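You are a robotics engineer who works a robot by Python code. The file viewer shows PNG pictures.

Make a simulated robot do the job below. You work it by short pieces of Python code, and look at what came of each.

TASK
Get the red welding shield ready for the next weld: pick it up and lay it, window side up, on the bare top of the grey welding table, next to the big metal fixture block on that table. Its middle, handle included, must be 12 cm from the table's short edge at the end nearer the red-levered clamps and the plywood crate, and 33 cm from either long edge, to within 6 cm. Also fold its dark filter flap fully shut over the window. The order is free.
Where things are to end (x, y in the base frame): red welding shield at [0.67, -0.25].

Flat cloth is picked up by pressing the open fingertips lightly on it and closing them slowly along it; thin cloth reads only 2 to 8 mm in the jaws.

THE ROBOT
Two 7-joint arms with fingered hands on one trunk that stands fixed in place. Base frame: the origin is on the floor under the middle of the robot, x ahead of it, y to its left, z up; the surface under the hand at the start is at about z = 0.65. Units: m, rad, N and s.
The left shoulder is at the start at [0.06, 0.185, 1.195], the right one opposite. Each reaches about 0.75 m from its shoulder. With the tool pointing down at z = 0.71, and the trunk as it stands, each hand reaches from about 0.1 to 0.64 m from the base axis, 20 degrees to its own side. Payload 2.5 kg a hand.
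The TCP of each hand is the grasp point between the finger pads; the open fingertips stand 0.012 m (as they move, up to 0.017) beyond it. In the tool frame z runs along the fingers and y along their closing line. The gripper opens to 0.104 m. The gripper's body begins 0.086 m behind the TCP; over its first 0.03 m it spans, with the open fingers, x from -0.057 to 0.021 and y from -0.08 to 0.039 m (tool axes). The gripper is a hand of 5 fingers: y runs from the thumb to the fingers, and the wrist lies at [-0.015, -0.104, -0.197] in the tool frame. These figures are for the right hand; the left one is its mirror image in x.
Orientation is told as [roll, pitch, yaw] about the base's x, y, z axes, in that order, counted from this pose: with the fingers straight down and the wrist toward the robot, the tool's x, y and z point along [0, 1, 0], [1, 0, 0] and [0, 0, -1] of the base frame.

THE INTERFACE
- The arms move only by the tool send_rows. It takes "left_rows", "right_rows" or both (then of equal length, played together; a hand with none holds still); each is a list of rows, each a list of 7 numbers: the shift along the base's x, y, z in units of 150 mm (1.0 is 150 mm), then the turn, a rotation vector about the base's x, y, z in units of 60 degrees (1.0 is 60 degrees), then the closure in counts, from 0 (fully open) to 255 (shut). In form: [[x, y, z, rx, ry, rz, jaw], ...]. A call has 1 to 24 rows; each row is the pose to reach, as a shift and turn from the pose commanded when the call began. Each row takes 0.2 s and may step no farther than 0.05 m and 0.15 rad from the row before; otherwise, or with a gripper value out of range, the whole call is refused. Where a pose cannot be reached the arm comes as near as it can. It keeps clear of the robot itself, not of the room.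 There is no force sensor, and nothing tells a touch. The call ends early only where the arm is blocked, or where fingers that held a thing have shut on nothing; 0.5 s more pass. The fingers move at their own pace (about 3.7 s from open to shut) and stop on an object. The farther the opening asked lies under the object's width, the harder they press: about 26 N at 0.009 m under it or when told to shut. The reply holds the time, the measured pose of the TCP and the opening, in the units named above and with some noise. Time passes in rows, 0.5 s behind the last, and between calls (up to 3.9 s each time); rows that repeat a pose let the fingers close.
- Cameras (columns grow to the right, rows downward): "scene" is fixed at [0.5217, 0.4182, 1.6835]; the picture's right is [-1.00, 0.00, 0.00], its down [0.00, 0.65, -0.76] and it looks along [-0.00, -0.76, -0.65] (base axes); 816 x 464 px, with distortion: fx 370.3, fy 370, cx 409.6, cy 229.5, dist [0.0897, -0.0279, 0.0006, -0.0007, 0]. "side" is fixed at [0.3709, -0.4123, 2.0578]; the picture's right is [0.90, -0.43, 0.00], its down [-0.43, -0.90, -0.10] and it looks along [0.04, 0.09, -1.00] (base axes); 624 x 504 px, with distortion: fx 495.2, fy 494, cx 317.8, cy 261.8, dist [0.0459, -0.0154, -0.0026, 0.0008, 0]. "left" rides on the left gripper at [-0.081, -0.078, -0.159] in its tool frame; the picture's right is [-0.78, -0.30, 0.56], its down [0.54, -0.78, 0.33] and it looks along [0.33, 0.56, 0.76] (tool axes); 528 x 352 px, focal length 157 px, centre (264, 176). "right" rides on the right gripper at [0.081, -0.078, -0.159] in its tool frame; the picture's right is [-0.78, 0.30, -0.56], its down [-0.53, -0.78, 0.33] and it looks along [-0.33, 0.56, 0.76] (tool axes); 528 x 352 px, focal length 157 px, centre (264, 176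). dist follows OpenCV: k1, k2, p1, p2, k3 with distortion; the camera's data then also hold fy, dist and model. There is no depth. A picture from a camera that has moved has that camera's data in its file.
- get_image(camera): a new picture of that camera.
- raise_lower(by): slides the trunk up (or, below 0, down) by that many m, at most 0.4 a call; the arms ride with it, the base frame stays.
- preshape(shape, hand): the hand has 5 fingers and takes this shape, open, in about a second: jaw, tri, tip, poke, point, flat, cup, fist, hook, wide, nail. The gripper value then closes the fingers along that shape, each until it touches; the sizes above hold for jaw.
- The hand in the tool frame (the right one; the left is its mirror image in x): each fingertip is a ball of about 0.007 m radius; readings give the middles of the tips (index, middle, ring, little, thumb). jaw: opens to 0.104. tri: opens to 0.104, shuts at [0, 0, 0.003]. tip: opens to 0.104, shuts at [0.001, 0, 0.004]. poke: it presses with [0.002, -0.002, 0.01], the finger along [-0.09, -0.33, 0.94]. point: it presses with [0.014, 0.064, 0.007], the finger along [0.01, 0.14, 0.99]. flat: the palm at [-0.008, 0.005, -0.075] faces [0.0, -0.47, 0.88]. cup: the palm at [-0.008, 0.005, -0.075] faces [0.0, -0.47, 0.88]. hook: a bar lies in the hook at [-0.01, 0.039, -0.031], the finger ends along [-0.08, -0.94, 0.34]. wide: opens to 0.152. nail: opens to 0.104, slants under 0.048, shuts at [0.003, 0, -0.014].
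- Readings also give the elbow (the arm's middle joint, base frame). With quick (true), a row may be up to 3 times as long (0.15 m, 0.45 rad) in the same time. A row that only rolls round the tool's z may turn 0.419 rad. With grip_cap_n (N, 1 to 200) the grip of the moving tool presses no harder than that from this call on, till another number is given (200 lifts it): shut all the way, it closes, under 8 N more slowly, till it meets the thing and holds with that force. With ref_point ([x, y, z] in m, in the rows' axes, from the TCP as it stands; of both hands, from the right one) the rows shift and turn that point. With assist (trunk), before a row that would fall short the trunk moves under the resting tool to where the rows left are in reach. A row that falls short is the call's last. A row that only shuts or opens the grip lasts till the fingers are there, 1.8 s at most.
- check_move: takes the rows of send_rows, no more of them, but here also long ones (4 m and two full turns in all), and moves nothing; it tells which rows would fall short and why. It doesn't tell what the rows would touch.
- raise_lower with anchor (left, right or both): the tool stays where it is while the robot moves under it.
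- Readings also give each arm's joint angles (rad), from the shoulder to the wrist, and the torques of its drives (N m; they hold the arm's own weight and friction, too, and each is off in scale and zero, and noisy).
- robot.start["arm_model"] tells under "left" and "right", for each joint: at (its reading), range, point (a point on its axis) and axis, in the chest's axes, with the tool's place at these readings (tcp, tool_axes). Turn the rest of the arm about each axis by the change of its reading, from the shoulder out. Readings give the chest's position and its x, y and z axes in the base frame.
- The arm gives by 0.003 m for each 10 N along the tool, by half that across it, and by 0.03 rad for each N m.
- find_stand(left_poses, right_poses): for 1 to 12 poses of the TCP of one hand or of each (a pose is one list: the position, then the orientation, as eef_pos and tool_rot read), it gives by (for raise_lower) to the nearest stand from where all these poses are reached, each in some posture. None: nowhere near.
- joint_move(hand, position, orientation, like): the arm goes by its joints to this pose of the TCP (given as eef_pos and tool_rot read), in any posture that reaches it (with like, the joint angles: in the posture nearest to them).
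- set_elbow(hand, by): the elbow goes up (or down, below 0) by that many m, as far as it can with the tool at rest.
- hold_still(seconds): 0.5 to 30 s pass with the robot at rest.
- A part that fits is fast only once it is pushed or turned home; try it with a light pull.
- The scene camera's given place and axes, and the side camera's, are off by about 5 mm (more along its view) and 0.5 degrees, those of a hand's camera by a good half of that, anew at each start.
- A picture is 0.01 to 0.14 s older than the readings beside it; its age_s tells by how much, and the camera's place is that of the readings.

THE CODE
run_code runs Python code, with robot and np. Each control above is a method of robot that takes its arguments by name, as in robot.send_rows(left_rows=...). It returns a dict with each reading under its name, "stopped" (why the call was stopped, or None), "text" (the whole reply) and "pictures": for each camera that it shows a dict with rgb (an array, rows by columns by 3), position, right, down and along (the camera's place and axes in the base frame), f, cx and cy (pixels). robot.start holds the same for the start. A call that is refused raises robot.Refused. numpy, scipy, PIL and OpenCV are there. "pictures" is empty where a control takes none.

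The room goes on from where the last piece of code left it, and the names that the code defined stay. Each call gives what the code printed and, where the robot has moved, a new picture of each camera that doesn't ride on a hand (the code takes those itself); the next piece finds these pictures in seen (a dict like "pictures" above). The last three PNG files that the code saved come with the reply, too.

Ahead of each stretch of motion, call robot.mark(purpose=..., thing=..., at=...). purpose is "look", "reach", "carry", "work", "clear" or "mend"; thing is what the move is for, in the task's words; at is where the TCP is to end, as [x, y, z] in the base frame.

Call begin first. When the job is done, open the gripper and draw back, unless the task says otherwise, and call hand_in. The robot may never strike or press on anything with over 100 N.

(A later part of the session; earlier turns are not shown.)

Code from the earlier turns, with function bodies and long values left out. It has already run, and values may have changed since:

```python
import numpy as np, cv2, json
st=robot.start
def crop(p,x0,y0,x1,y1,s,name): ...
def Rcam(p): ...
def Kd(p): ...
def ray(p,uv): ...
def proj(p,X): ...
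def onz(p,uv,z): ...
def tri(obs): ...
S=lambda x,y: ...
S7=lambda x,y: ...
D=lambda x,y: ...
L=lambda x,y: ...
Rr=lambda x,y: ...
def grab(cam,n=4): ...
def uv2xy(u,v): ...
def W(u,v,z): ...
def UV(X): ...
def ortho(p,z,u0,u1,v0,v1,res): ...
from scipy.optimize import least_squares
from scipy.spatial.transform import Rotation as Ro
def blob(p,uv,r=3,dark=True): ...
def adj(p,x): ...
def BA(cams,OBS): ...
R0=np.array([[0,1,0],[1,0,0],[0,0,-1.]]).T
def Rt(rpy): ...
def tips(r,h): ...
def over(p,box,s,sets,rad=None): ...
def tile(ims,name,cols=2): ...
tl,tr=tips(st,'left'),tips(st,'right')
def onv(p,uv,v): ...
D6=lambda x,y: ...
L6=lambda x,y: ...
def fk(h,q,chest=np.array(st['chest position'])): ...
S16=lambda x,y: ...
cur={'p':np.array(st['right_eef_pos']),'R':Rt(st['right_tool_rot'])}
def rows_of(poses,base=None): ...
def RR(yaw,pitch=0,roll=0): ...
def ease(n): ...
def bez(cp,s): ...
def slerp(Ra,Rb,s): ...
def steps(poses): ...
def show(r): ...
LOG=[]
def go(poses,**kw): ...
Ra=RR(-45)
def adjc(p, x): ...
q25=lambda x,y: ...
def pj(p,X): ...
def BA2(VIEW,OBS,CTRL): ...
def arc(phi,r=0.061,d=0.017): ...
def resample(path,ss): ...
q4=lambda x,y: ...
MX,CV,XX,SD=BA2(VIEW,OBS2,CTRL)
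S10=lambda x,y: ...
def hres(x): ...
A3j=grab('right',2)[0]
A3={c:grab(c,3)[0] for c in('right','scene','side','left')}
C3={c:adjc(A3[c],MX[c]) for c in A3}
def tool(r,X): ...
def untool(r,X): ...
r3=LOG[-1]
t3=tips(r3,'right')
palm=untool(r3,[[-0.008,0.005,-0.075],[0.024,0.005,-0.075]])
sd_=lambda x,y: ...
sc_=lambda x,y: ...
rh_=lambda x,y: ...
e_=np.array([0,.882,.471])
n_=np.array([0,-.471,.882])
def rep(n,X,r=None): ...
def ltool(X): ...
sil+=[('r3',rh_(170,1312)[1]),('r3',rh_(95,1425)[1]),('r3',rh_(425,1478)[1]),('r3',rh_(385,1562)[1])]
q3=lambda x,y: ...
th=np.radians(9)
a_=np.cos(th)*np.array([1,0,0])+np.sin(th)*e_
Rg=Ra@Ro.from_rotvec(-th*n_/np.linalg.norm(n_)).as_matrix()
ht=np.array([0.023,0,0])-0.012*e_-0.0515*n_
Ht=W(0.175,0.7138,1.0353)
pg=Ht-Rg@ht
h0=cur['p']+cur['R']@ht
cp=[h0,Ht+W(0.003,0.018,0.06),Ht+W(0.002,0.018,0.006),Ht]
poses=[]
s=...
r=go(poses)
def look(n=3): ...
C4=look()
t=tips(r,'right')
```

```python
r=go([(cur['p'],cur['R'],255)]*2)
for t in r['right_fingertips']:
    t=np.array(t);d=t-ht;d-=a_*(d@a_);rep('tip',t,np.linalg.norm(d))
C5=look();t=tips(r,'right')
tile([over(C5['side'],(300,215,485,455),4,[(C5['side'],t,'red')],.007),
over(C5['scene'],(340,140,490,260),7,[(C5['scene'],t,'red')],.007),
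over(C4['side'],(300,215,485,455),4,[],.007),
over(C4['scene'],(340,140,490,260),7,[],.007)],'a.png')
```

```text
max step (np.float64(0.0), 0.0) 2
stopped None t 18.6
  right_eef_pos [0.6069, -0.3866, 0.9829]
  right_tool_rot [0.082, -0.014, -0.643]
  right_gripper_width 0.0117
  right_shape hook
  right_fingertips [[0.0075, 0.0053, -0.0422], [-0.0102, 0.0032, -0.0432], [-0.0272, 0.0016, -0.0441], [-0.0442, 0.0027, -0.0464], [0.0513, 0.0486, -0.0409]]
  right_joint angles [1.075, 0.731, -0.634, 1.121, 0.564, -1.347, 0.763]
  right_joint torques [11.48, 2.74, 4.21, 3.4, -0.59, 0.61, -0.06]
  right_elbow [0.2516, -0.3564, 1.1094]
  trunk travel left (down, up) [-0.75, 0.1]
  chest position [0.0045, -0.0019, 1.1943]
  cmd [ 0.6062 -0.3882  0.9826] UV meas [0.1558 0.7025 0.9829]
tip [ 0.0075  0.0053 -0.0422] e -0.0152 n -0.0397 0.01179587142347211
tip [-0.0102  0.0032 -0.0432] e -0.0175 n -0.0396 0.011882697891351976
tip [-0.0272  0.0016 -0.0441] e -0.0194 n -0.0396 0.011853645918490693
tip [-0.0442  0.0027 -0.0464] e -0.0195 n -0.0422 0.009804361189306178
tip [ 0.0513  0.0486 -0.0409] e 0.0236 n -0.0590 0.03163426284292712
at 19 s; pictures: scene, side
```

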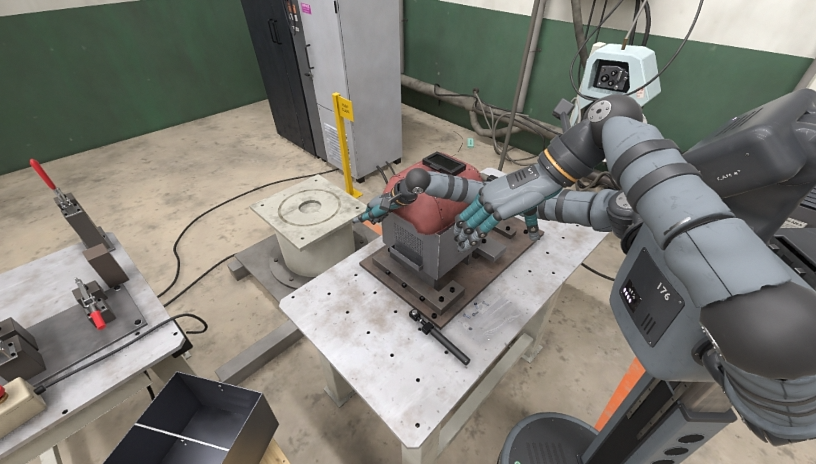

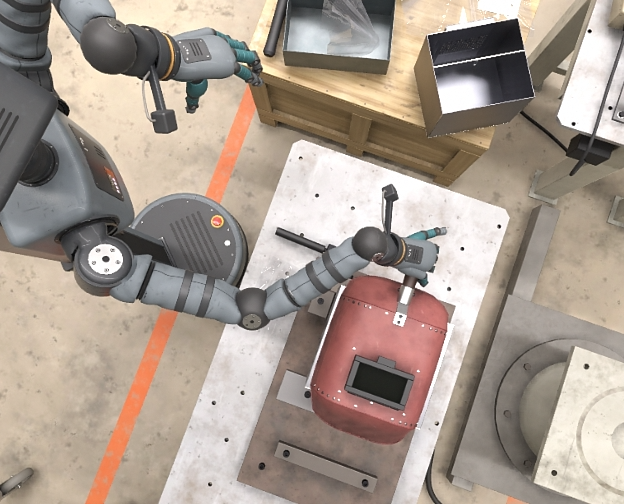

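View /workdir/runs/start0/a.png

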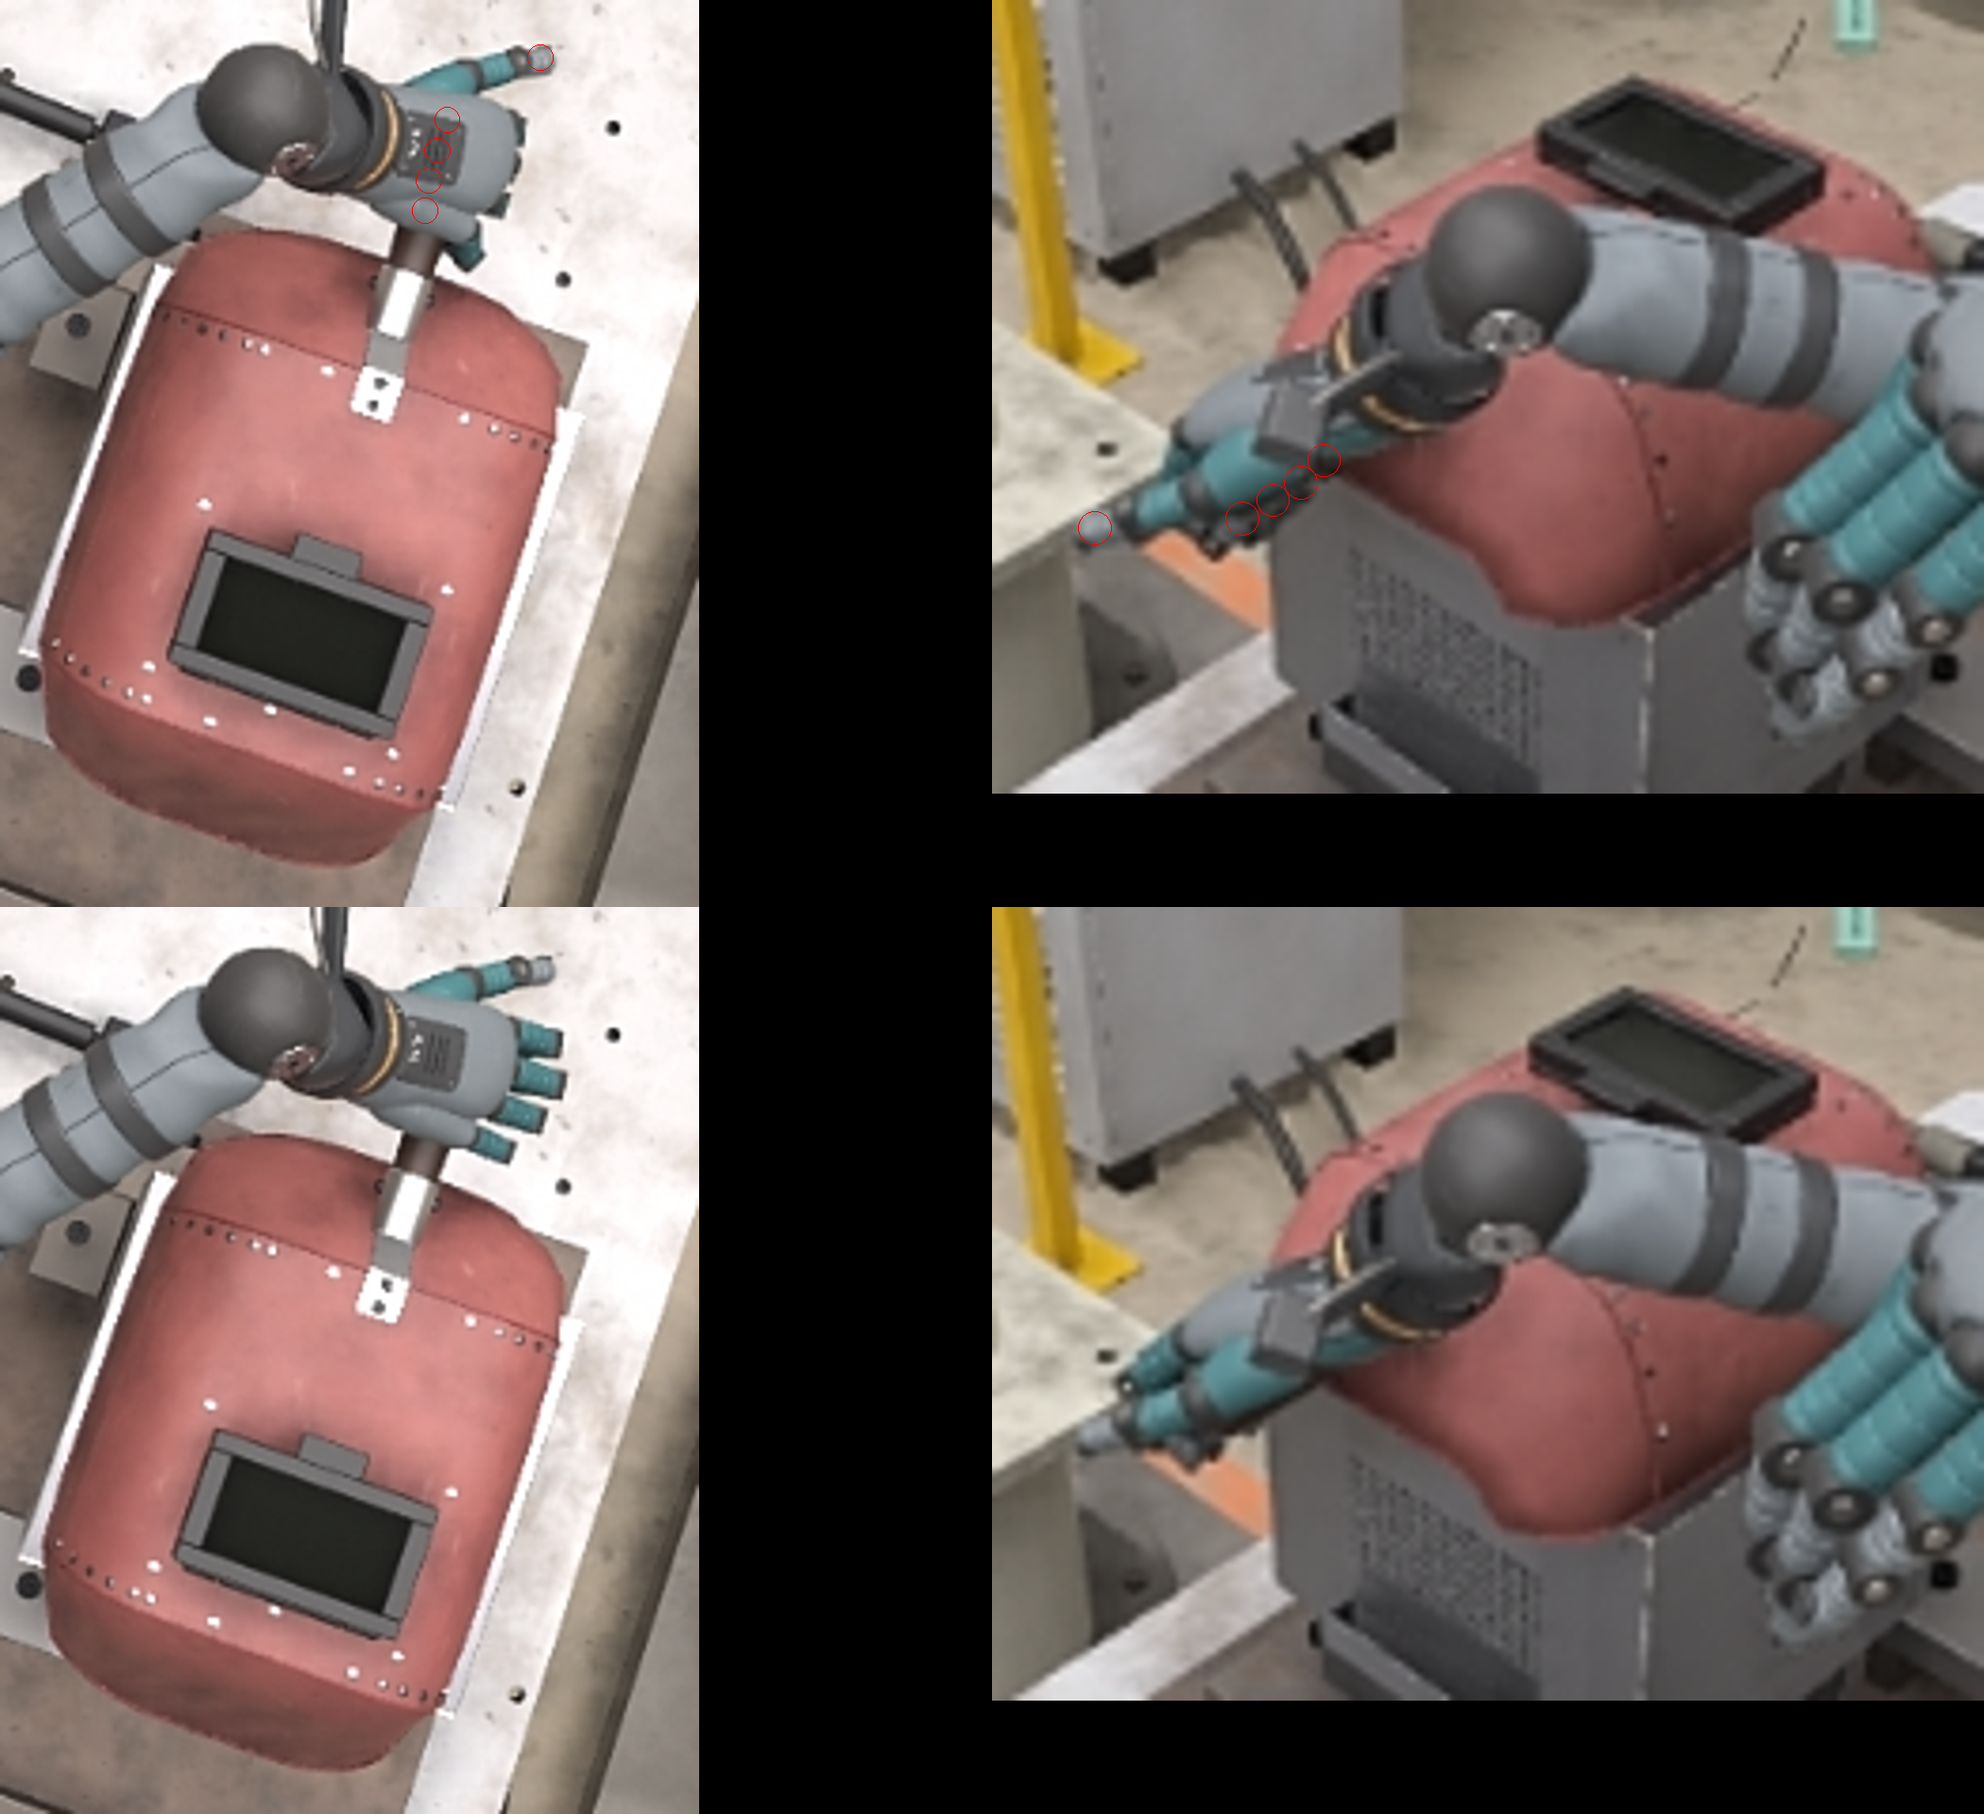

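```python
robot.mark(purpose='carry',thing='red welding shield',at=[float(x) for x in W(0.28,0.455,0.668)])
p0=cur['p'].copy()
r=go([(p0+np.array([0,0,0.04])*s,Rg,255) for s in ease(7)])
for t in r['right_fingertips']:
    t=np.array(t);d=t-ht;d-=a_*(d@a_);rep('tip',t,np.linalg.norm(d))
C6=look();t=tips(r,'right')
over(C6['side'],(300,215,485,455),5,[],.007).save('s6.png')
over(C6['scene'],(340,130,500,260),7,[],.007).save('c6.png')
tile([over(C6['right'],(150,100,400,352),3.5,[]),over(C6['left'],(330,0,528,200),4.4,[])],'h6.png')
```

```text
max step (np.float64(0.008513119533527735), 5.561946577567962e-17) 7
stopped None t 21.1
  right_eef_pos [0.608, -0.3875, 1.0242]
  right_tool_rot [0.082, -0.005, -0.647]
  right_gripper_width 0.0115
  right_shape hook
  right_fingertips [[0.0067, 0.0028, -0.0444], [-0.0102, 0.0011, -0.0436], [-0.0271, 0.0003, -0.0432], [-0.0454, 0.0026, -0.0444], [0.0511, 0.0474, -0.0407]]
  right_joint angles [1.176, 0.719, -0.623, 1.1, 0.572, -1.44, 0.719]
  right_joint torques [12.56, 1.95, 3.4, 4.2, -1.03, 0.53, -0.5]
  right_elbow [0.2621, -0.3528, 1.1302]
  trunk travel left (down, up) [-0.75, 0.1]
  chest position [0.0057, -0.0036, 1.1944]
  cmd [ 0.6062 -0.3882  1.0226] UV meas [0.1559 0.7039 1.0242]
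tip [ 0.0067  0.0028 -0.0444] e -0.0184 n -0.0405 0.011652637129841293
tip [-0.0102  0.0011 -0.0436] e -0.0196 n -0.0390 0.012722564952394643
tip [-0.0271  0.0003 -0.0432] e -0.0201 n -0.0382 0.013246607447323505
tip [-0.0454  0.0026 -0.0444] e -0.0186 n -0.0404 0.011856650367985073
tip [ 0.0511  0.0474 -0.0407] e 0.0226 n -0.0582 0.030568030449066207
at 21 s; pictures: scene, side, s6.png, c6.png, h6.png
```

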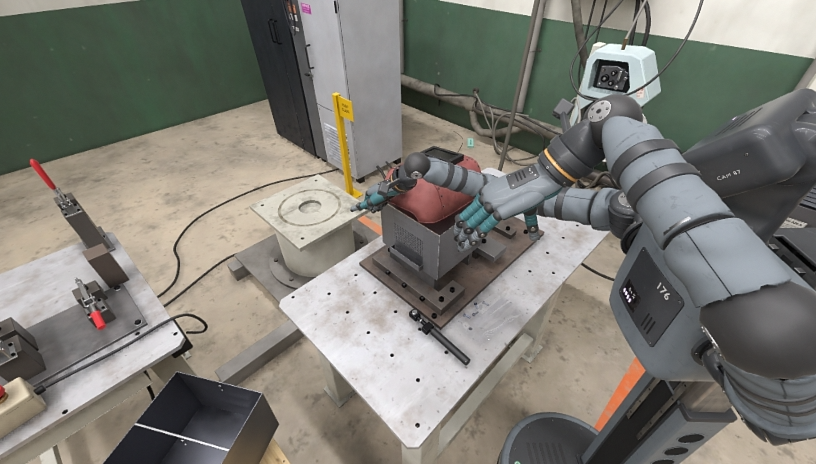

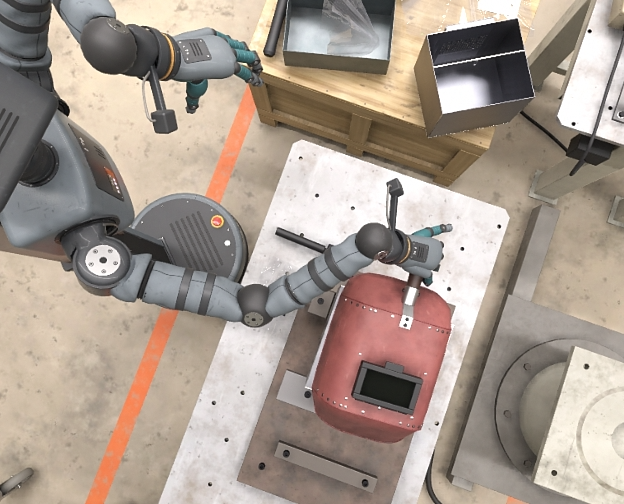

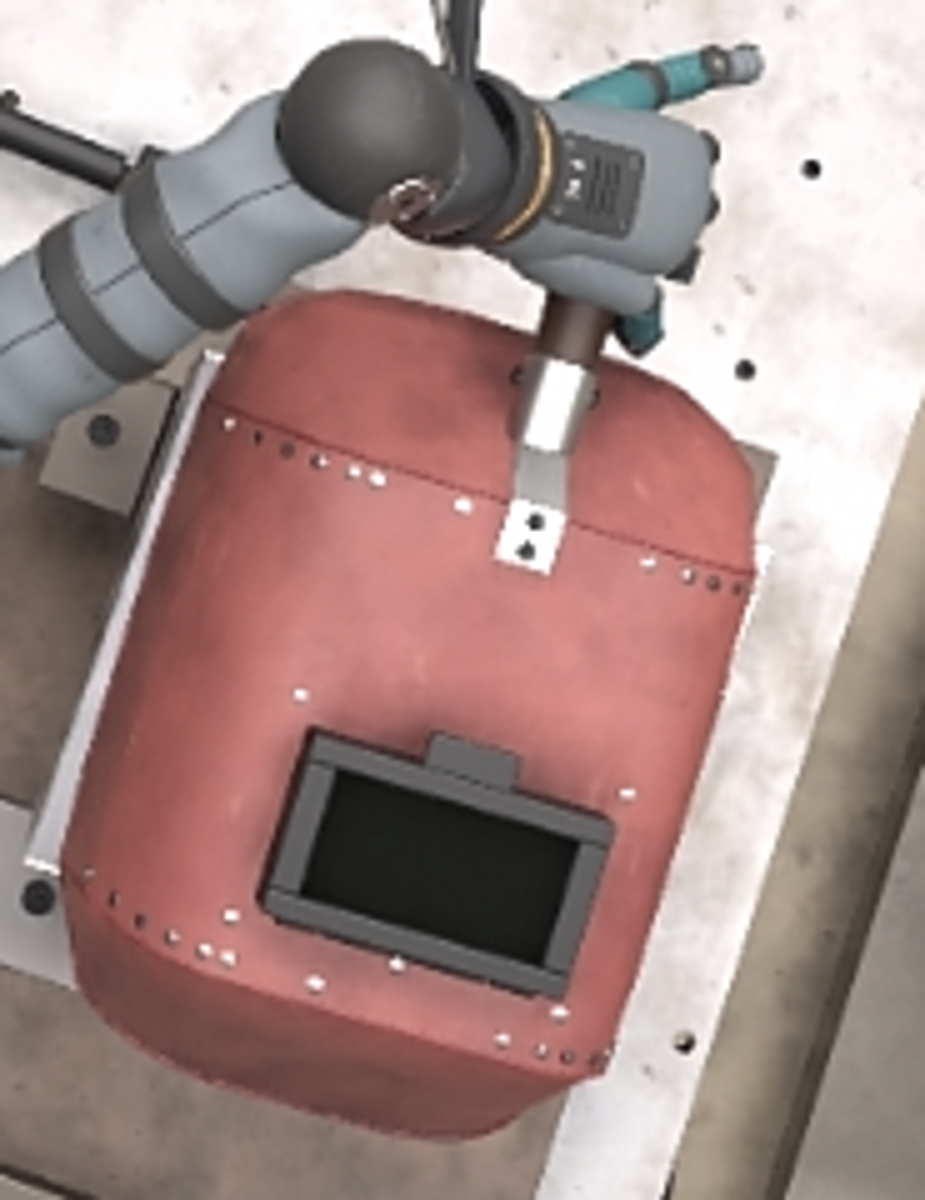

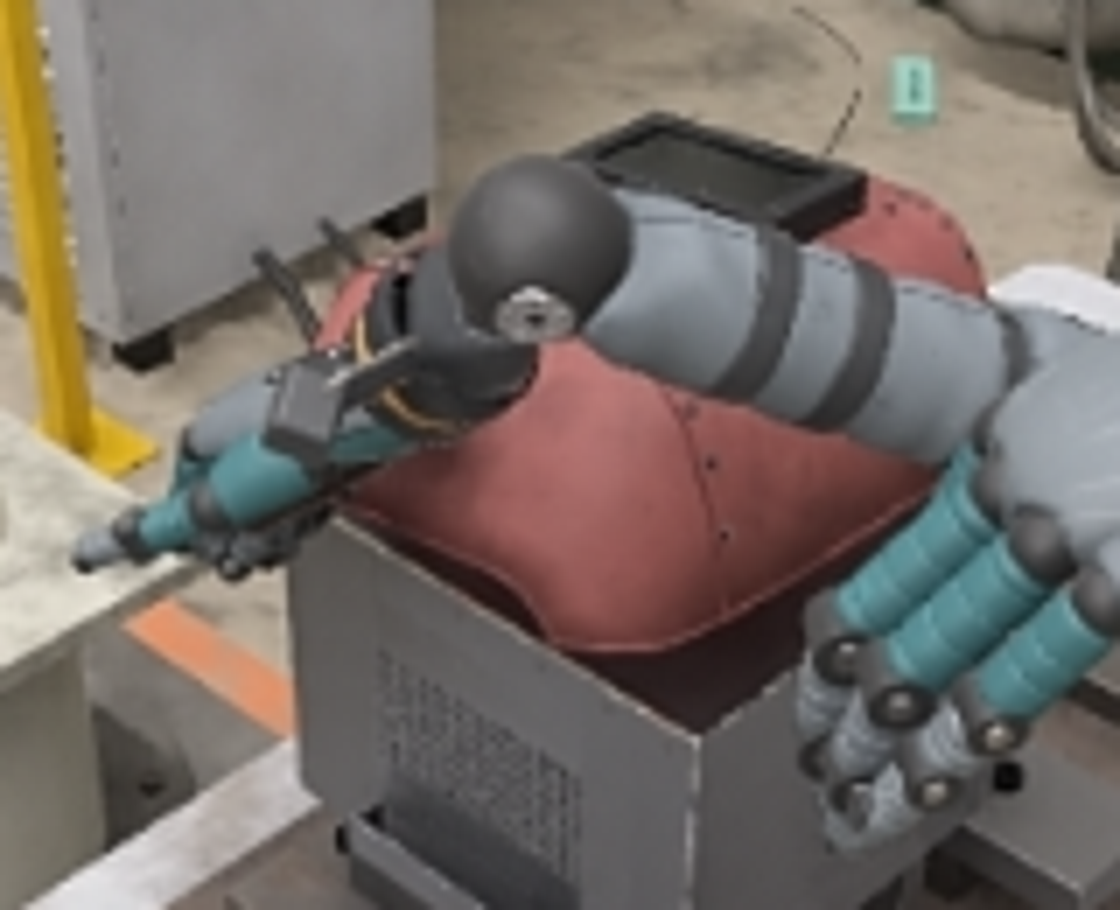

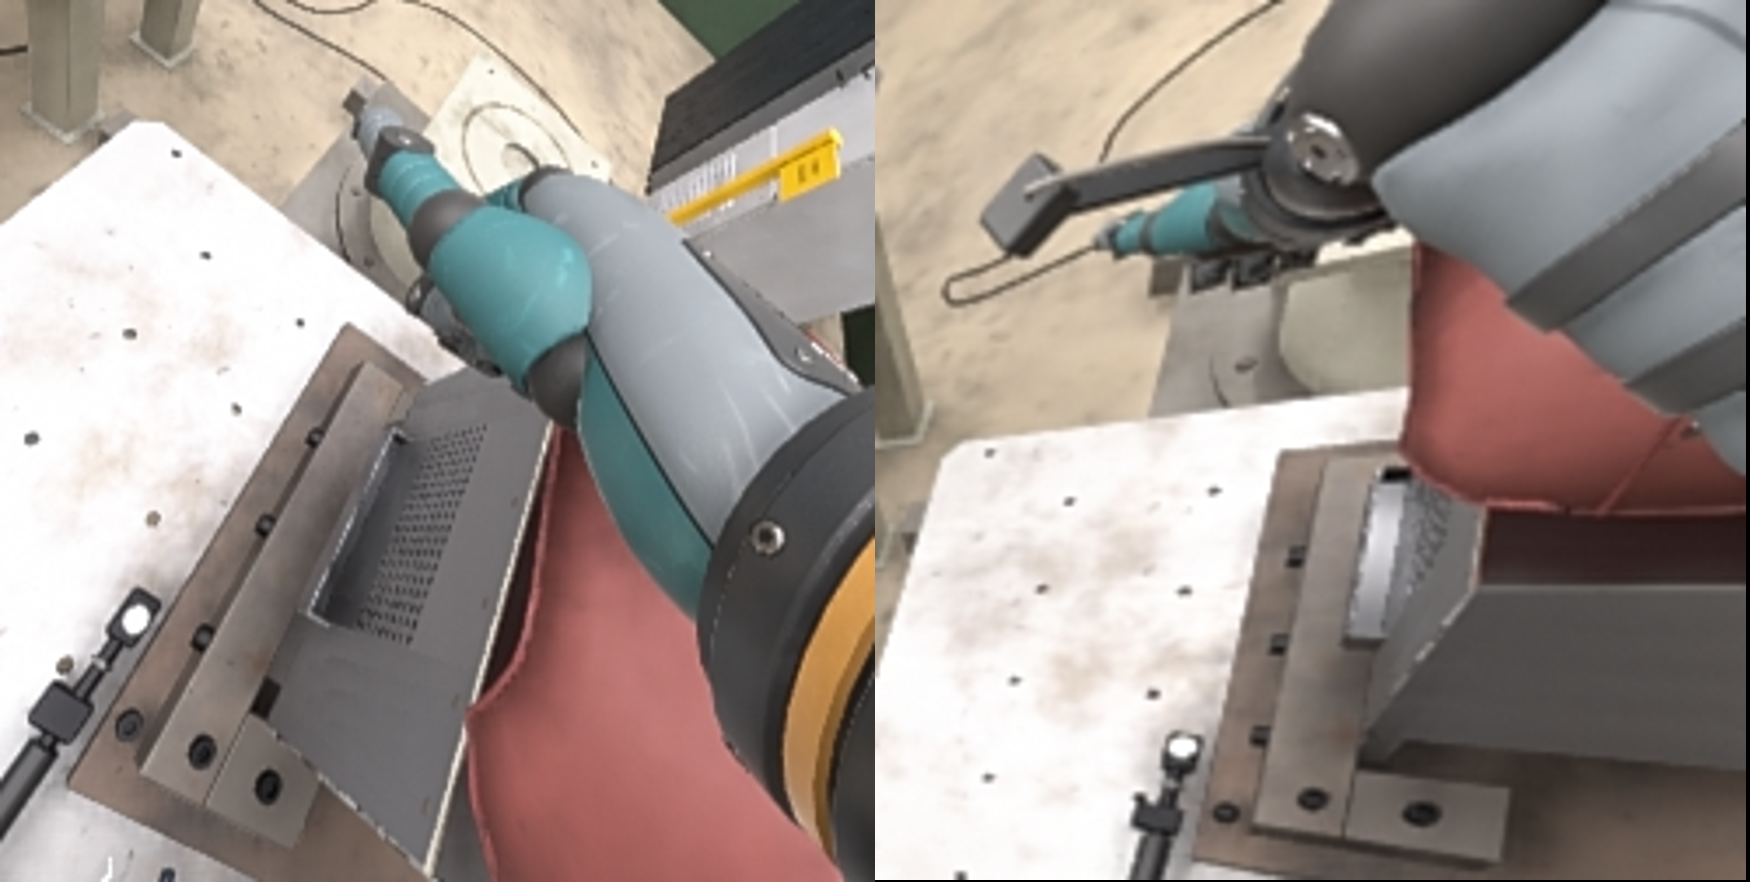

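```python
pf=lambda x0,y0,s:(lambda x,y:np.array((x0+x/s-.5,y0+y/s-.5)))
M={k:XX[k] for k in['rv1','rv2','rv3','rv4','rv5','screw1','screw2']}
a=pf(340,140,7);b=pf(300,215,4)
for k,(u1,u2) in {'frf':((673,85),(422,767)),'frn':((872,177.5),(186,683)),'fff':((570,142),(462,637))}.items():
    M[k],r_=tri([(C4['scene'],a(*u1)),(C4['side'],b(*u2))]);print(k,UV(M[k]),r_)
M['rv6']=W(-0.1654,0.7805,1.063);M['ffn']=W(-0.0862,0.6543,1.080);M['notch']=W(0.0829,0.6339,0.9724)
M['seam'],r_=tri([(CV['left'],L6(598,773)),(CV['scene'],S7(600,770)[1]),(CV['r2'],q4(132,650))]);print(UV(M['seam']),r_)
O=W(0.13,0.714,1.035)
RIM=np.array([W(u,v,0.96) for u,v in[(0.04,0.597),(0.04,0.831),(-0.2,0.597),(-0.2,0.831),(-0.25,0.64),(-0.25,0.79),(-0.262,0.714)]])
MID=W((0.175-0.262)/2,0.714,1.02)
def fitpose(obs,x0=np.zeros(6)):
    f=lambda x:np.concatenate([pj(c,Ro.from_rotvec(x[3:]).apply(M[k]-O)+O+x[:3])-uv for k,c,uv in obs])
    s=least_squares(f,x0,loss='soft_l1');x=s.x;R=Ro.from_rotvec(x[3:]).as_matrix()
    print('res',np.round(s.fun,1));T_=lambda X:(np.array(X)-O)@R.T+O+x[:3]
    print('handle pt',UV(T_(O)),'rot(u,v,z) deg',np.degrees(UV(x[3:])),'mid',T_(MID),UV(T_(MID)));print(UV(T_(RIM)))
    return R,T_
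a=pf(300,215,5);b=pf(340,130,7);c=pf(150,100,3.5);d=pf(330,0,4.4)
obs=[(k,C6['side'],a(*uv)) for k,uv in {'rv1':(301,694),'rv3':(627,793),'rv4':(462,505),'rv5':(231,916),'rv6':(559,1013),'screw1':(536,521),'screw2':(526,551),'fff':(614,822),'frf':(570,996)}.items()]
obs+=[(k,C6['scene'],b(*uv)) for k,uv in {'frf':(657,111),'frn':(866,173),'notch':(547,638),'seam':(724,613)}.items()]
obs+=[('notch',C6['right'],c(468,712)),('seam',C6['left'],d(1602-875,513))]
Rs6,T6=fitpose(obs)
```

```text
frf [-0.1528  0.7721  1.0823] [array([-0.5, -0.1]), array([-0.9,  0.3])]
frn [-0.153   0.654   1.0823] [array([-0.1, -0. ]), array([-0.2,  0. ])]
fff [-0.0872  0.7729  1.0795] [array([0.1, 0. ]), array([ 0.1, -0. ])]
[0.0163 0.5933 0.96  ] [array([ 0.8, -0.5]), array([0.4, 0.4]), array([-0.4, -0.7])]
res [-0.1 -0.  -0.1 -0.3  0.   0.1  0.2 -0.2  0.1 -0.2 -0.1 -0.2 -0.1 -0.2 -0.3 -0.1 -1.6 -1.3 -0.6  0.2 -0.4 -0.   0.1 -1.2  0.8  1.   1.  -1.   0.8  0.4]
handle pt [0.1259 0.7122 1.0741] rot(u,v,z) deg [6.1331 3.4677 2.4255] mid [ 0.4745 -0.5399  1.0483] [-0.0462  0.7173  1.0483]
[[ 0.0352  0.5914  1.0064]
 [ 0.0458  0.8238  0.9817]
 [-0.2042  0.6007  0.9913]
 [-0.1935  0.8332  0.9666]
 [-0.2521  0.6454  0.9837]
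 [-0.2452  0.7944  0.9678]
 [-0.2607  0.7194  0.9751]]
at 21 s; pictures: none, as the robot has not moved
```

```python
def level(Rs):
    z=Rs@[0,0,1.];ax=np.cross(z,[0,0,1.]);return Ro.from_rotvec(ax/np.linalg.norm(ax)*np.arccos(z[2])).as_matrix()
Rl=level(Rs6);h0=T6(O);off_=cur['R'].T@(h0-cur['p']);R1=Rl@cur['R'];h1=h0+W(0.012,0,0.03)
poses=[]
for s in ease(7):
    R=slerp(cur['R'],R1,s);poses.append((bez([h0,h0+[0,0,0.02],h1],s)-R@off_,R,255))
r6=LOG[-1]
r=go(poses)
C7=look()
def pred(Told,rold,rnew): return lambda X: untool(rnew,tool(rold,Told(X)))
Tp=pred(T6,r6,r);Mp=Tp(np.array(list(M.values())))
over(C7['side'],(300,205,485,445),5,[(C7['side'],Mp,'cyan')]).save('s7.png')
over(C7['scene'],(335,120,495,250),7,[(C7['scene'],Mp,'cyan')]).save('c7.png')
tile([over(C7['right'],(150,100,400,352),3.5,[(C7['right'],Mp,'cyan')]),over(C7['left'],(330,0,528,200),4.4,[(C7['left'],Mp,'cyan')])],'h7.png')
```

```text
max step (np.float64(0.00633787217915732), 0.026169125320092548) 7
stopped None t 22.8
  right_eef_pos [0.6161, -0.3851, 1.0505]
  right_tool_rot [-0.001, -0.102, -0.641]
  right_gripper_width 0.0115
  right_shape hook
  right_fingertips [[0.0067, 0.0028, -0.0444], [-0.0102, 0.0011, -0.0436], [-0.0271, 0.0003, -0.0432], [-0.0454, 0.0026, -0.0444], [0.0511, 0.0474, -0.0407]]
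  right_joint angles [1.234, 0.689, -0.681, 1.127, 0.468, -1.471, 0.728]
  right_joint torques [13.28, 1.48, 3.25, 4.02, -1.15, 0.64, -0.53]
  right_elbow [0.2681, -0.3454, 1.1391]
  trunk travel left (down, up) [-0.75, 0.1]
  chest position [0.0058, -0.0033, 1.1944]
  cmd [ 0.6166 -0.3859  1.0504] UV meas [0.1633 0.708  1.0505]
at 23 s; pictures: scene, side, s7.png, c7.png, h7.png
```

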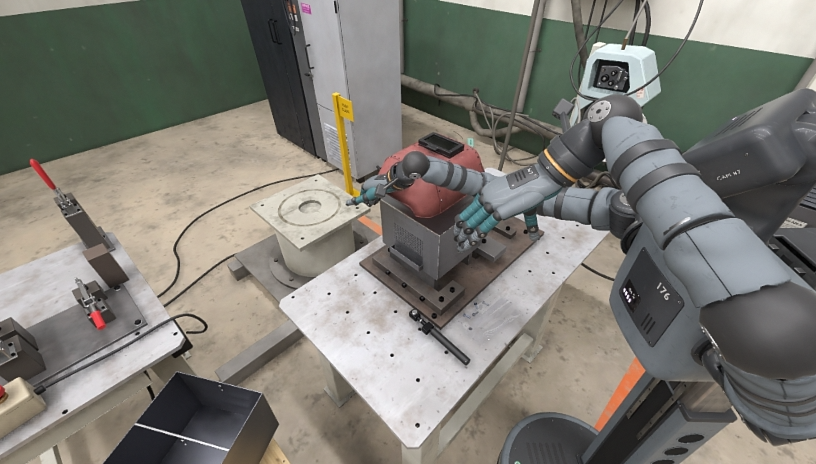

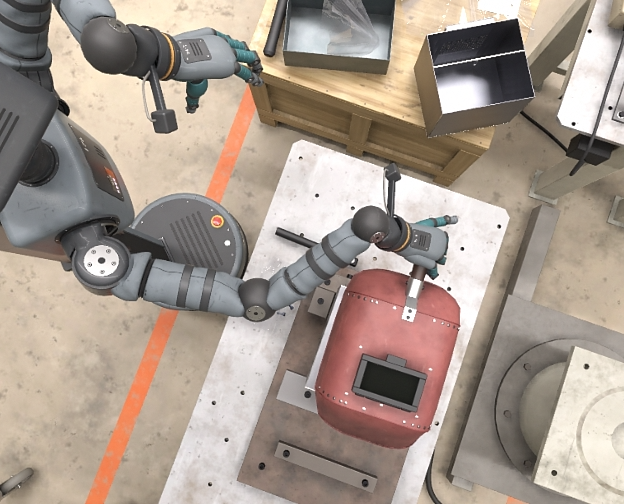

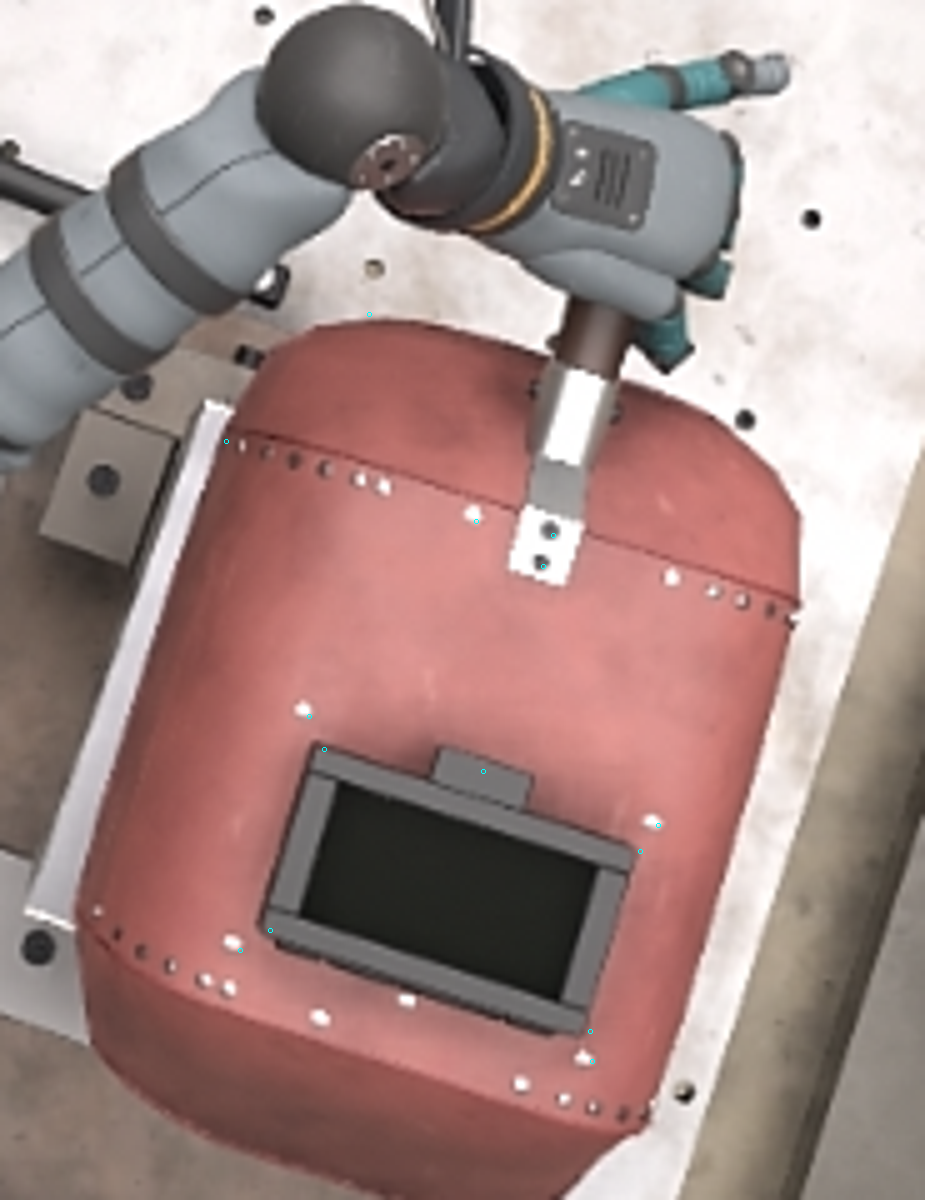

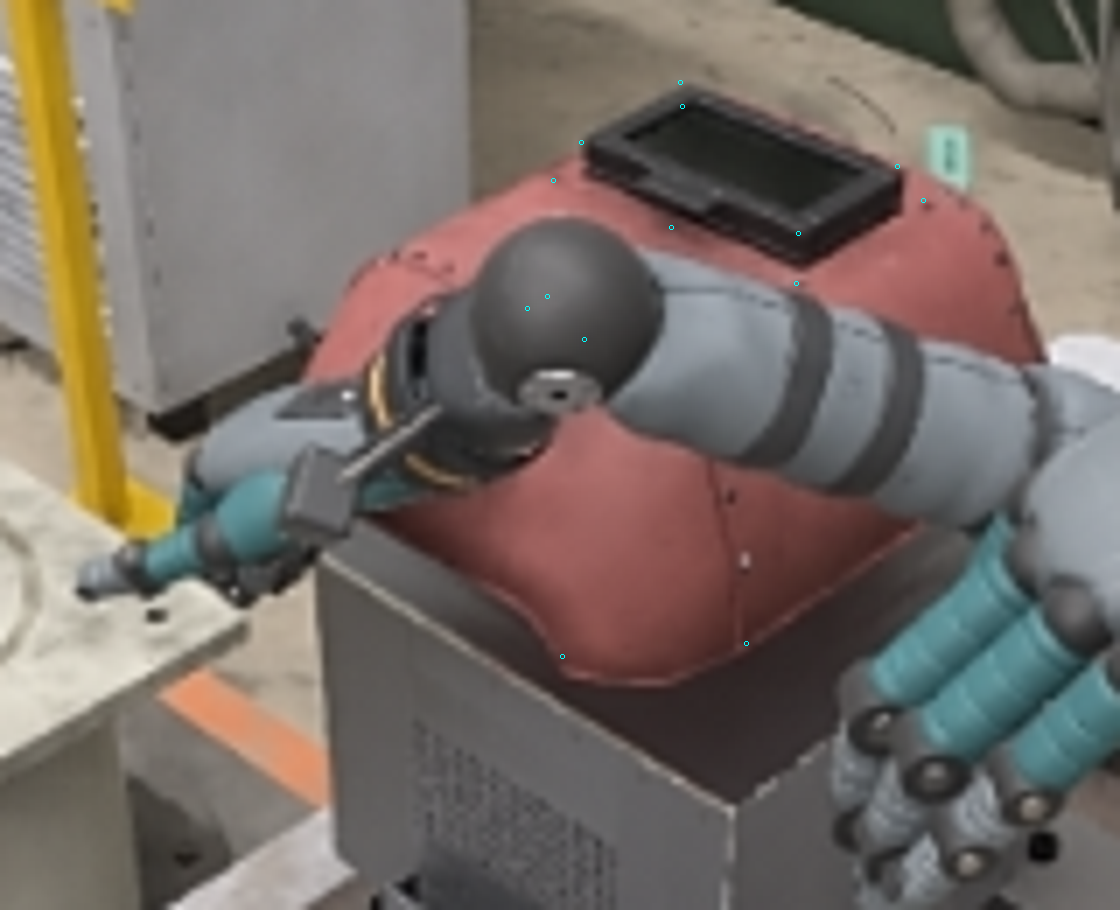

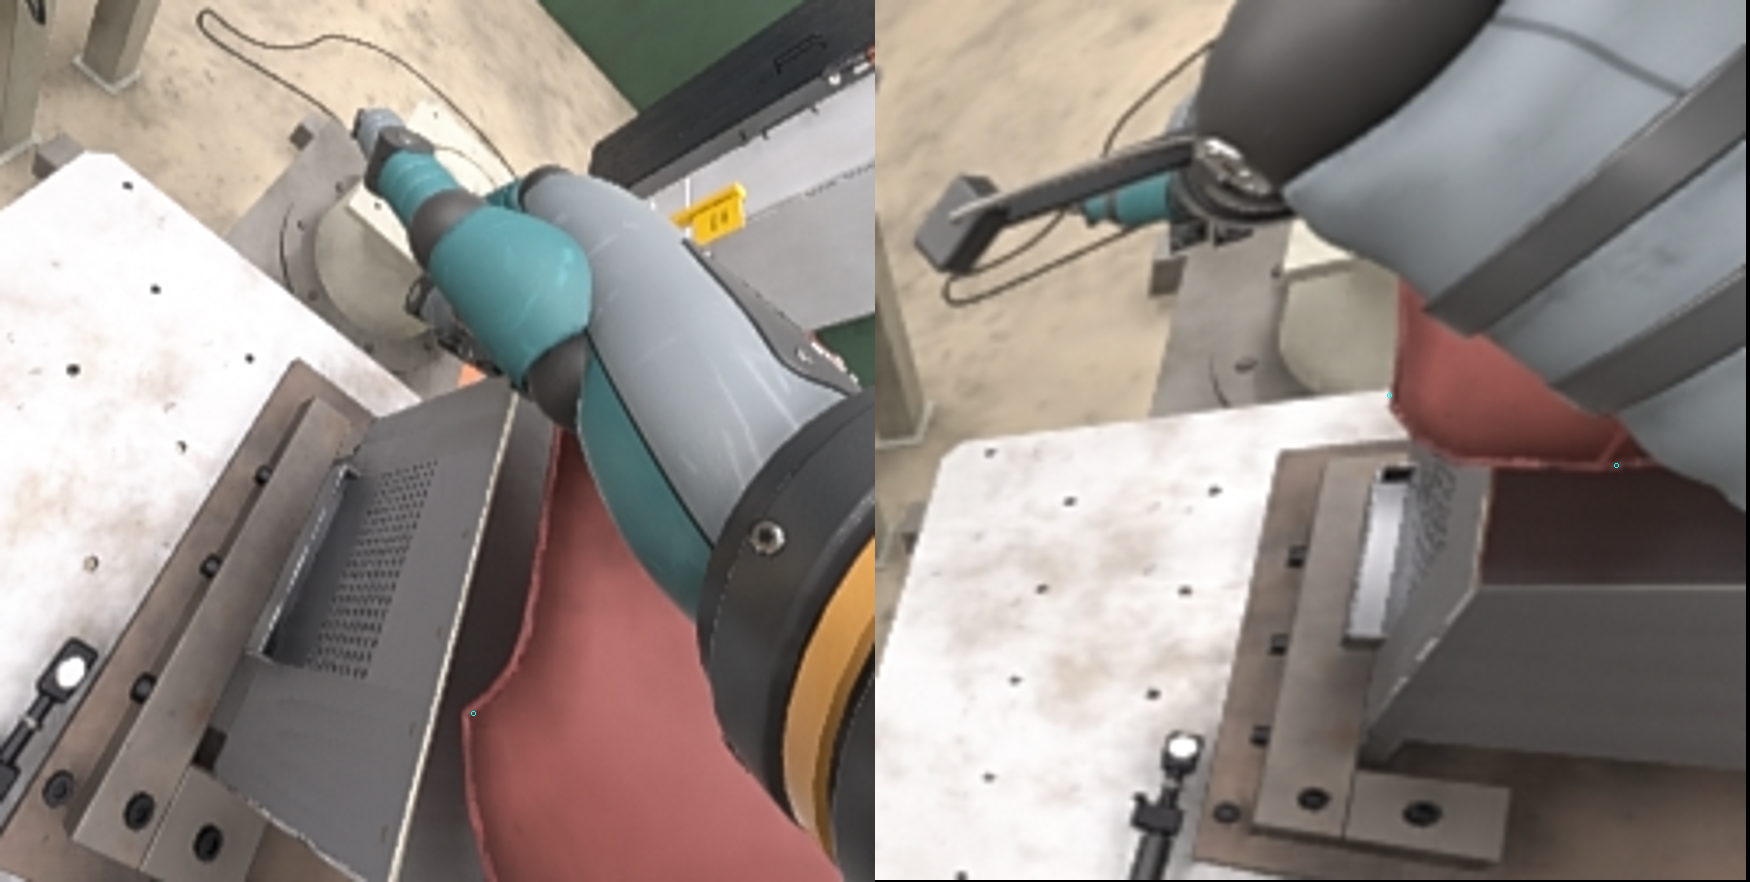

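```python
a=pf(300,205,5);b=pf(335,120,7)
obs=[(k,C7['side'],a(*uv)) for k,uv in {'rv1':(303,709),'rv3':(652,821),'rv4':(473,514),'rv5':(232,942),'rv6':(584,1058),'screw1':(550,530),'screw2':(541,562),'fff':(636,848),'frf':(588,1032)}.items()]
obs+=[(k,C7['scene'],b(*uv)) for k,uv in {'frf':(686,84),'frn':(902,170),'fff':(585,144),'ffn':(802,231),'notch':(563,668),'seam':(739,646)}.items()]
obs+=[('notch',C7['right'],c(463,712)),('seam',C7['left'],d(1598-875,466))]
Rs7,T7=fitpose(obs);r7=LOG[-1]
ZT=0.643
for n,uv in {'c1a':(218,44),'c1b':(246,29),'c2a':(855,238),'c2b':(868,263),'tool clamp':(330,342),'tool clamp2':(349,348),'tool head':(385,373),'tool head2':(415,384),'tool end':(174,291)}.items():
    print(n,UV(onz(CV['side'],D(*uv)[1],ZT if n[0]=='c' else 0.665)))
Rl=level(Rs7);ax=Rl@Rs7@W(1,0,0);yaw=np.radians(135)-np.arctan2(ax[1],ax[0]);print(np.degrees(yaw))
Q=Ro.from_rotvec([0,0,yaw]).as_matrix()@Rl
h0=T7(O);off_=cur['R'].T@(h0-cur['p']);Rf=Q@cur['R']
hf=W(0.282,0.66,0)-Q@(T7(MID)-h0);hf[2]=ZT+0.075;print('final handle',UV(hf),'tcp',hf-Rf@off_,Ro.from_matrix(Rf@R0.T).as_euler('xyz'))
def carry(zend,n=24):
    he=np.array([hf[0],hf[1],zend]);out=[]
    for s in ease(n):
        R=slerp(cur['R'],Rf,1-(1-s)**1.35)
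        h=bez([h0,W(0.26,0.63,h0[2]+0.005),np.array([hf[0],hf[1],h0[2]+0.03]),he],s)
        out.append((h-R@off_,R,255))
    return out
poses=carry(0.93)
rim_t=(T7(RIM)-cur['p'])@cur['R']
for p,R,g in poses:
    X=UV(rim_t@R.T+p);cam=p+R@[0.081,-0.078,-0.159];wr=p+R@[-0.015,-0.104,-0.197]
    print(UV(p),'rim min u %.3f z %.3f'%(X[:,0].min(),X[:,2].min()),'to left tips %.3f %.3f'%(np.linalg.norm(tl-cam,axis=1).min(),np.linalg.norm(tl-wr,axis=1).min()))
print(steps(poses));print(robot.check_move(right_rows=rows_of(poses))['text'])
print(robot.check_move(right_rows=rows_of(poses[1::2]+[(hf+[0,0,z]-Rf@off_,Rf,255) for z in(0.15,0.1,0.05,0.02,0,-0.01)]))['text'])
print(robot.find_stand(right_poses=[[*map(float,hf+W(0.02,0,-0.01)-Rf@off_),*map(float,Ro.from_matrix(Rf@R0.T).as_euler('xyz'))]])['text'])
```

```text
res [ 0.4 -0.1  0.1 -0.1  0.2  0.2  0.2 -0.2  0.  -0.3  0.2 -0.  -0.1 -0.2 -0.3 -0.3 -1.2 -1.2 -0.1  0.1 -0.1  0.3 -0.  -0.  -0.2  1.  -0.6 -1.2  0.6  0.4  1.
 -0.3  1.2  0.7]
handle pt [0.1385 0.7106 1.1034] rot(u,v,z) deg [-0.2918 -0.5109  1.8656] mid [ 0.4818 -0.5313  1.0899] [-0.035   0.7163  1.0899]
[[ 0.0441  0.597   1.0286]
 [ 0.0517  0.8309  1.0298]
 [-0.1958  0.6048  1.0308]
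 [-0.1881  0.8387  1.0319]
 [-0.2443  0.6494  1.0314]
 [-0.2395  0.7993  1.0322]
 [-0.2539  0.7237  1.0319]]
c1a [0.3923 0.3203 0.643 ]
c1b [0.4155 0.3409 0.643 ]
c2a [0.4151 0.9601 0.643 ]
c2b [0.3961 0.9791 0.643 ]
tool clamp [0.1503 0.5215 0.665 ]
tool clamp2 [0.1509 0.5403 0.665 ]
tool head [0.1399 0.5801 0.665 ]
tool head2 [0.1395 0.6101 0.665 ]
tool end [0.1467 0.366  0.665 ]
88.13434238122699
final handle [0.282  0.4865 0.718 ] tcp [ 0.5248 -0.1277  0.6652] [ 0.0104 -0.1003  0.8943]
[0.1649 0.7074 1.0504] rim min u -0.252 z 1.029 to left tips 0.279 0.295
[0.1701 0.703  1.0507] rim min u -0.246 z 1.029 to left tips 0.273 0.291
[0.178  0.696  1.0511] rim min u -0.236 z 1.029 to left tips 0.263 0.286
[0.188  0.6863 1.0517] rim min u -0.224 z 1.030 to left tips 0.250 0.278
[0.1993 0.6741 1.0525] rim min u -0.211 z 1.031 to left tips 0.235 0.270
[0.2113 0.6596 1.0533] rim min u -0.194 z 1.032 to left tips 0.218 0.261
[0.2234 0.6432 1.0539] rim min u -0.174 z 1.032 to left tips 0.200 0.252
[0.2349 0.6251 1.054 ] rim min u -0.149 z 1.032 to left tips 0.183 0.243
[0.2454 0.6059 1.0533] rim min u -0.121 z 1.032 to left tips 0.167 0.235
[0.2547 0.5861 1.0514] rim min u -0.090 z 1.030 to left tips 0.153 0.227
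[0.2626 0.5663 1.0477] rim min u -0.056 z 1.026 to left tips 0.143 0.221
[0.269  0.5472 1.0419] rim min u -0.028 z 1.020 to left tips 0.138 0.216
[0.2738 0.5293 1.0337] rim min u 0.001 z 1.012 to left tips 0.138 0.212
[0.2774 0.5131 1.0229] rim min u 0.029 z 1.001 to left tips 0.143 0.211
[0.2798 0.499  1.0095] rim min u 0.057 z 0.988 to left tips 0.152 0.213
[0.2812 0.4873 0.9936] rim min u 0.082 z 0.972 to left tips 0.165 0.217
[0.2819 0.4781 0.9758] rim min u 0.104 z 0.954 to left tips 0.181 0.225
[0.282  0.4712 0.9568] rim min u 0.123 z 0.935 to left tips 0.198 0.235
[0.2819 0.4665 0.9374] rim min u 0.138 z 0.915 to left tips 0.216 0.246
[0.2816 0.4637 0.9188] rim min u 0.150 z 0.897 to left tips 0.234 0.259
[0.2812 0.4622 0.9022] rim min u 0.158 z 0.880 to left tips 0.250 0.271
[0.281  0.4616 0.889 ] rim min u 0.162 z 0.867 to left tips 0.262 0.281
[0.2808 0.4614 0.8803] rim min u 0.165 z 0.858 to left tips 0.270 0.287
[0.2808 0.4614 0.8772] rim min u 0.165 z 0.855 to left tips 0.273 0.289
(np.float64(0.021953372021736285), 0.10692089832953429)
every row is in reach
right fingertips at the last pose, as now bent (base frame): [[0.519, -0.124, 0.922], [0.531, -0.136, 0.92], [0.545, -0.147, 0.92], [0.559, -0.157, 0.921], [0.512, -0.062, 0.924]]
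right hand would fall short: row 18 (row 18: the arm is stretched; short by 0.011 m and 0.0 rad; the last pose is in reach with the trunk moved by -0.1 m; with assist the robot looks for a place from which the rows are in reach)
right fingertips at the last pose, as now bent (base frame): [[0.519, -0.124, 0.7], [0.531, -0.136, 0.698], [0.545, -0.147, 0.698], [0.559, -0.157, 0.699], [0.512, -0.062, 0.702]]
by: -0.3
at 23 s; pictures: scene, side
```

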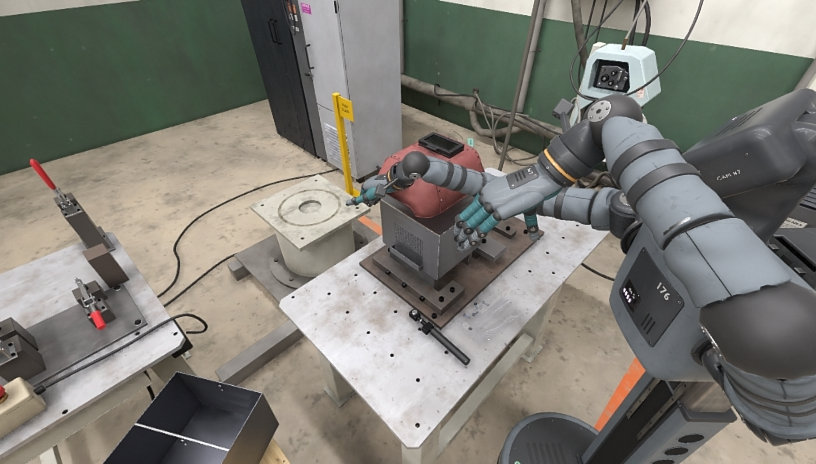

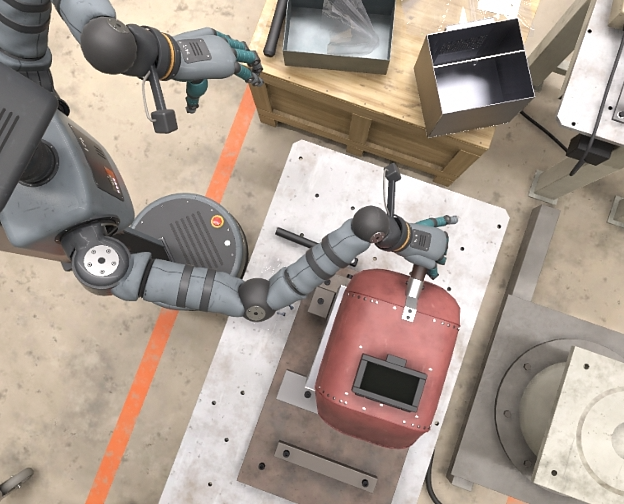

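```python
hf=W(0.278,0.66,0)-Q@(T7(MID)-h0);hf[2]=ZT+0.075
poses=carry(0.95)
robot.mark(purpose='carry',thing='red welding shield',at=[float(x) for x in hf-Rf@off_])
r=go(poses)
C8=look()
Tp=pred(T7,r7,r);Mp=Tp(np.array(list(M.values())));print(UV(Tp(RIM)))
over(C8['side'],(260,100,540,300),5,[(C8['side'],Mp,'cyan')]).save('s8.png')
over(C8['scene'],(270,190,500,370),6,[(C8['scene'],Mp,'cyan')]).save('c8.png')
tile([over(C8['right'],(0,0,528,352),2,[(C8['right'],Mp,'cyan')]),over(C8['left'],(280,20,528,300),3.5,[(C8['left'],Mp,'cyan')])],'h8.png')
```

```text
max step (np.float64(0.021794069334811678), 0.10692089832953429) 24
stopped None t 28.7
  right_eef_pos [0.5222, -0.1286, 0.898]
  right_tool_rot [0.012, -0.101, 0.891]
  right_gripper_width 0.0109
  right_shape hook
  right_fingertips [[0.0067, 0.0021, -0.0439], [-0.01, 0.0008, -0.0433], [-0.0271, 0.0003, -0.0432], [-0.0454, 0.0026, -0.0444], [0.0511, 0.0474, -0.0407]]
  right_joint angles [0.754, 0.653, -0.681, 1.501, 1.23, -1.098, -0.447]
  right_joint torques [12.67, 1.43, 6.2, 4.59, -0.27, 1.69, -0.53]
  right_elbow [0.2212, -0.3405, 1.0429]
  trunk travel left (down, up) [-0.75, 0.1]
  chest position [0.0062, -0.0005, 1.1949]
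  cmd [ 0.522  -0.1305  0.8972] UV meas [0.2783 0.4602 0.898 ]
[[0.1629 0.5749 0.8749]
 [0.3969 0.5761 0.8755]
 [0.1617 0.8149 0.874 ]
 [0.3957 0.8161 0.8746]
 [0.2045 0.8651 0.8739]
 [0.3545 0.8659 0.8743]
 [0.2784 0.8775 0.8741]]
at 29 s; pictures: scene, side, s8.png, c8.png
```

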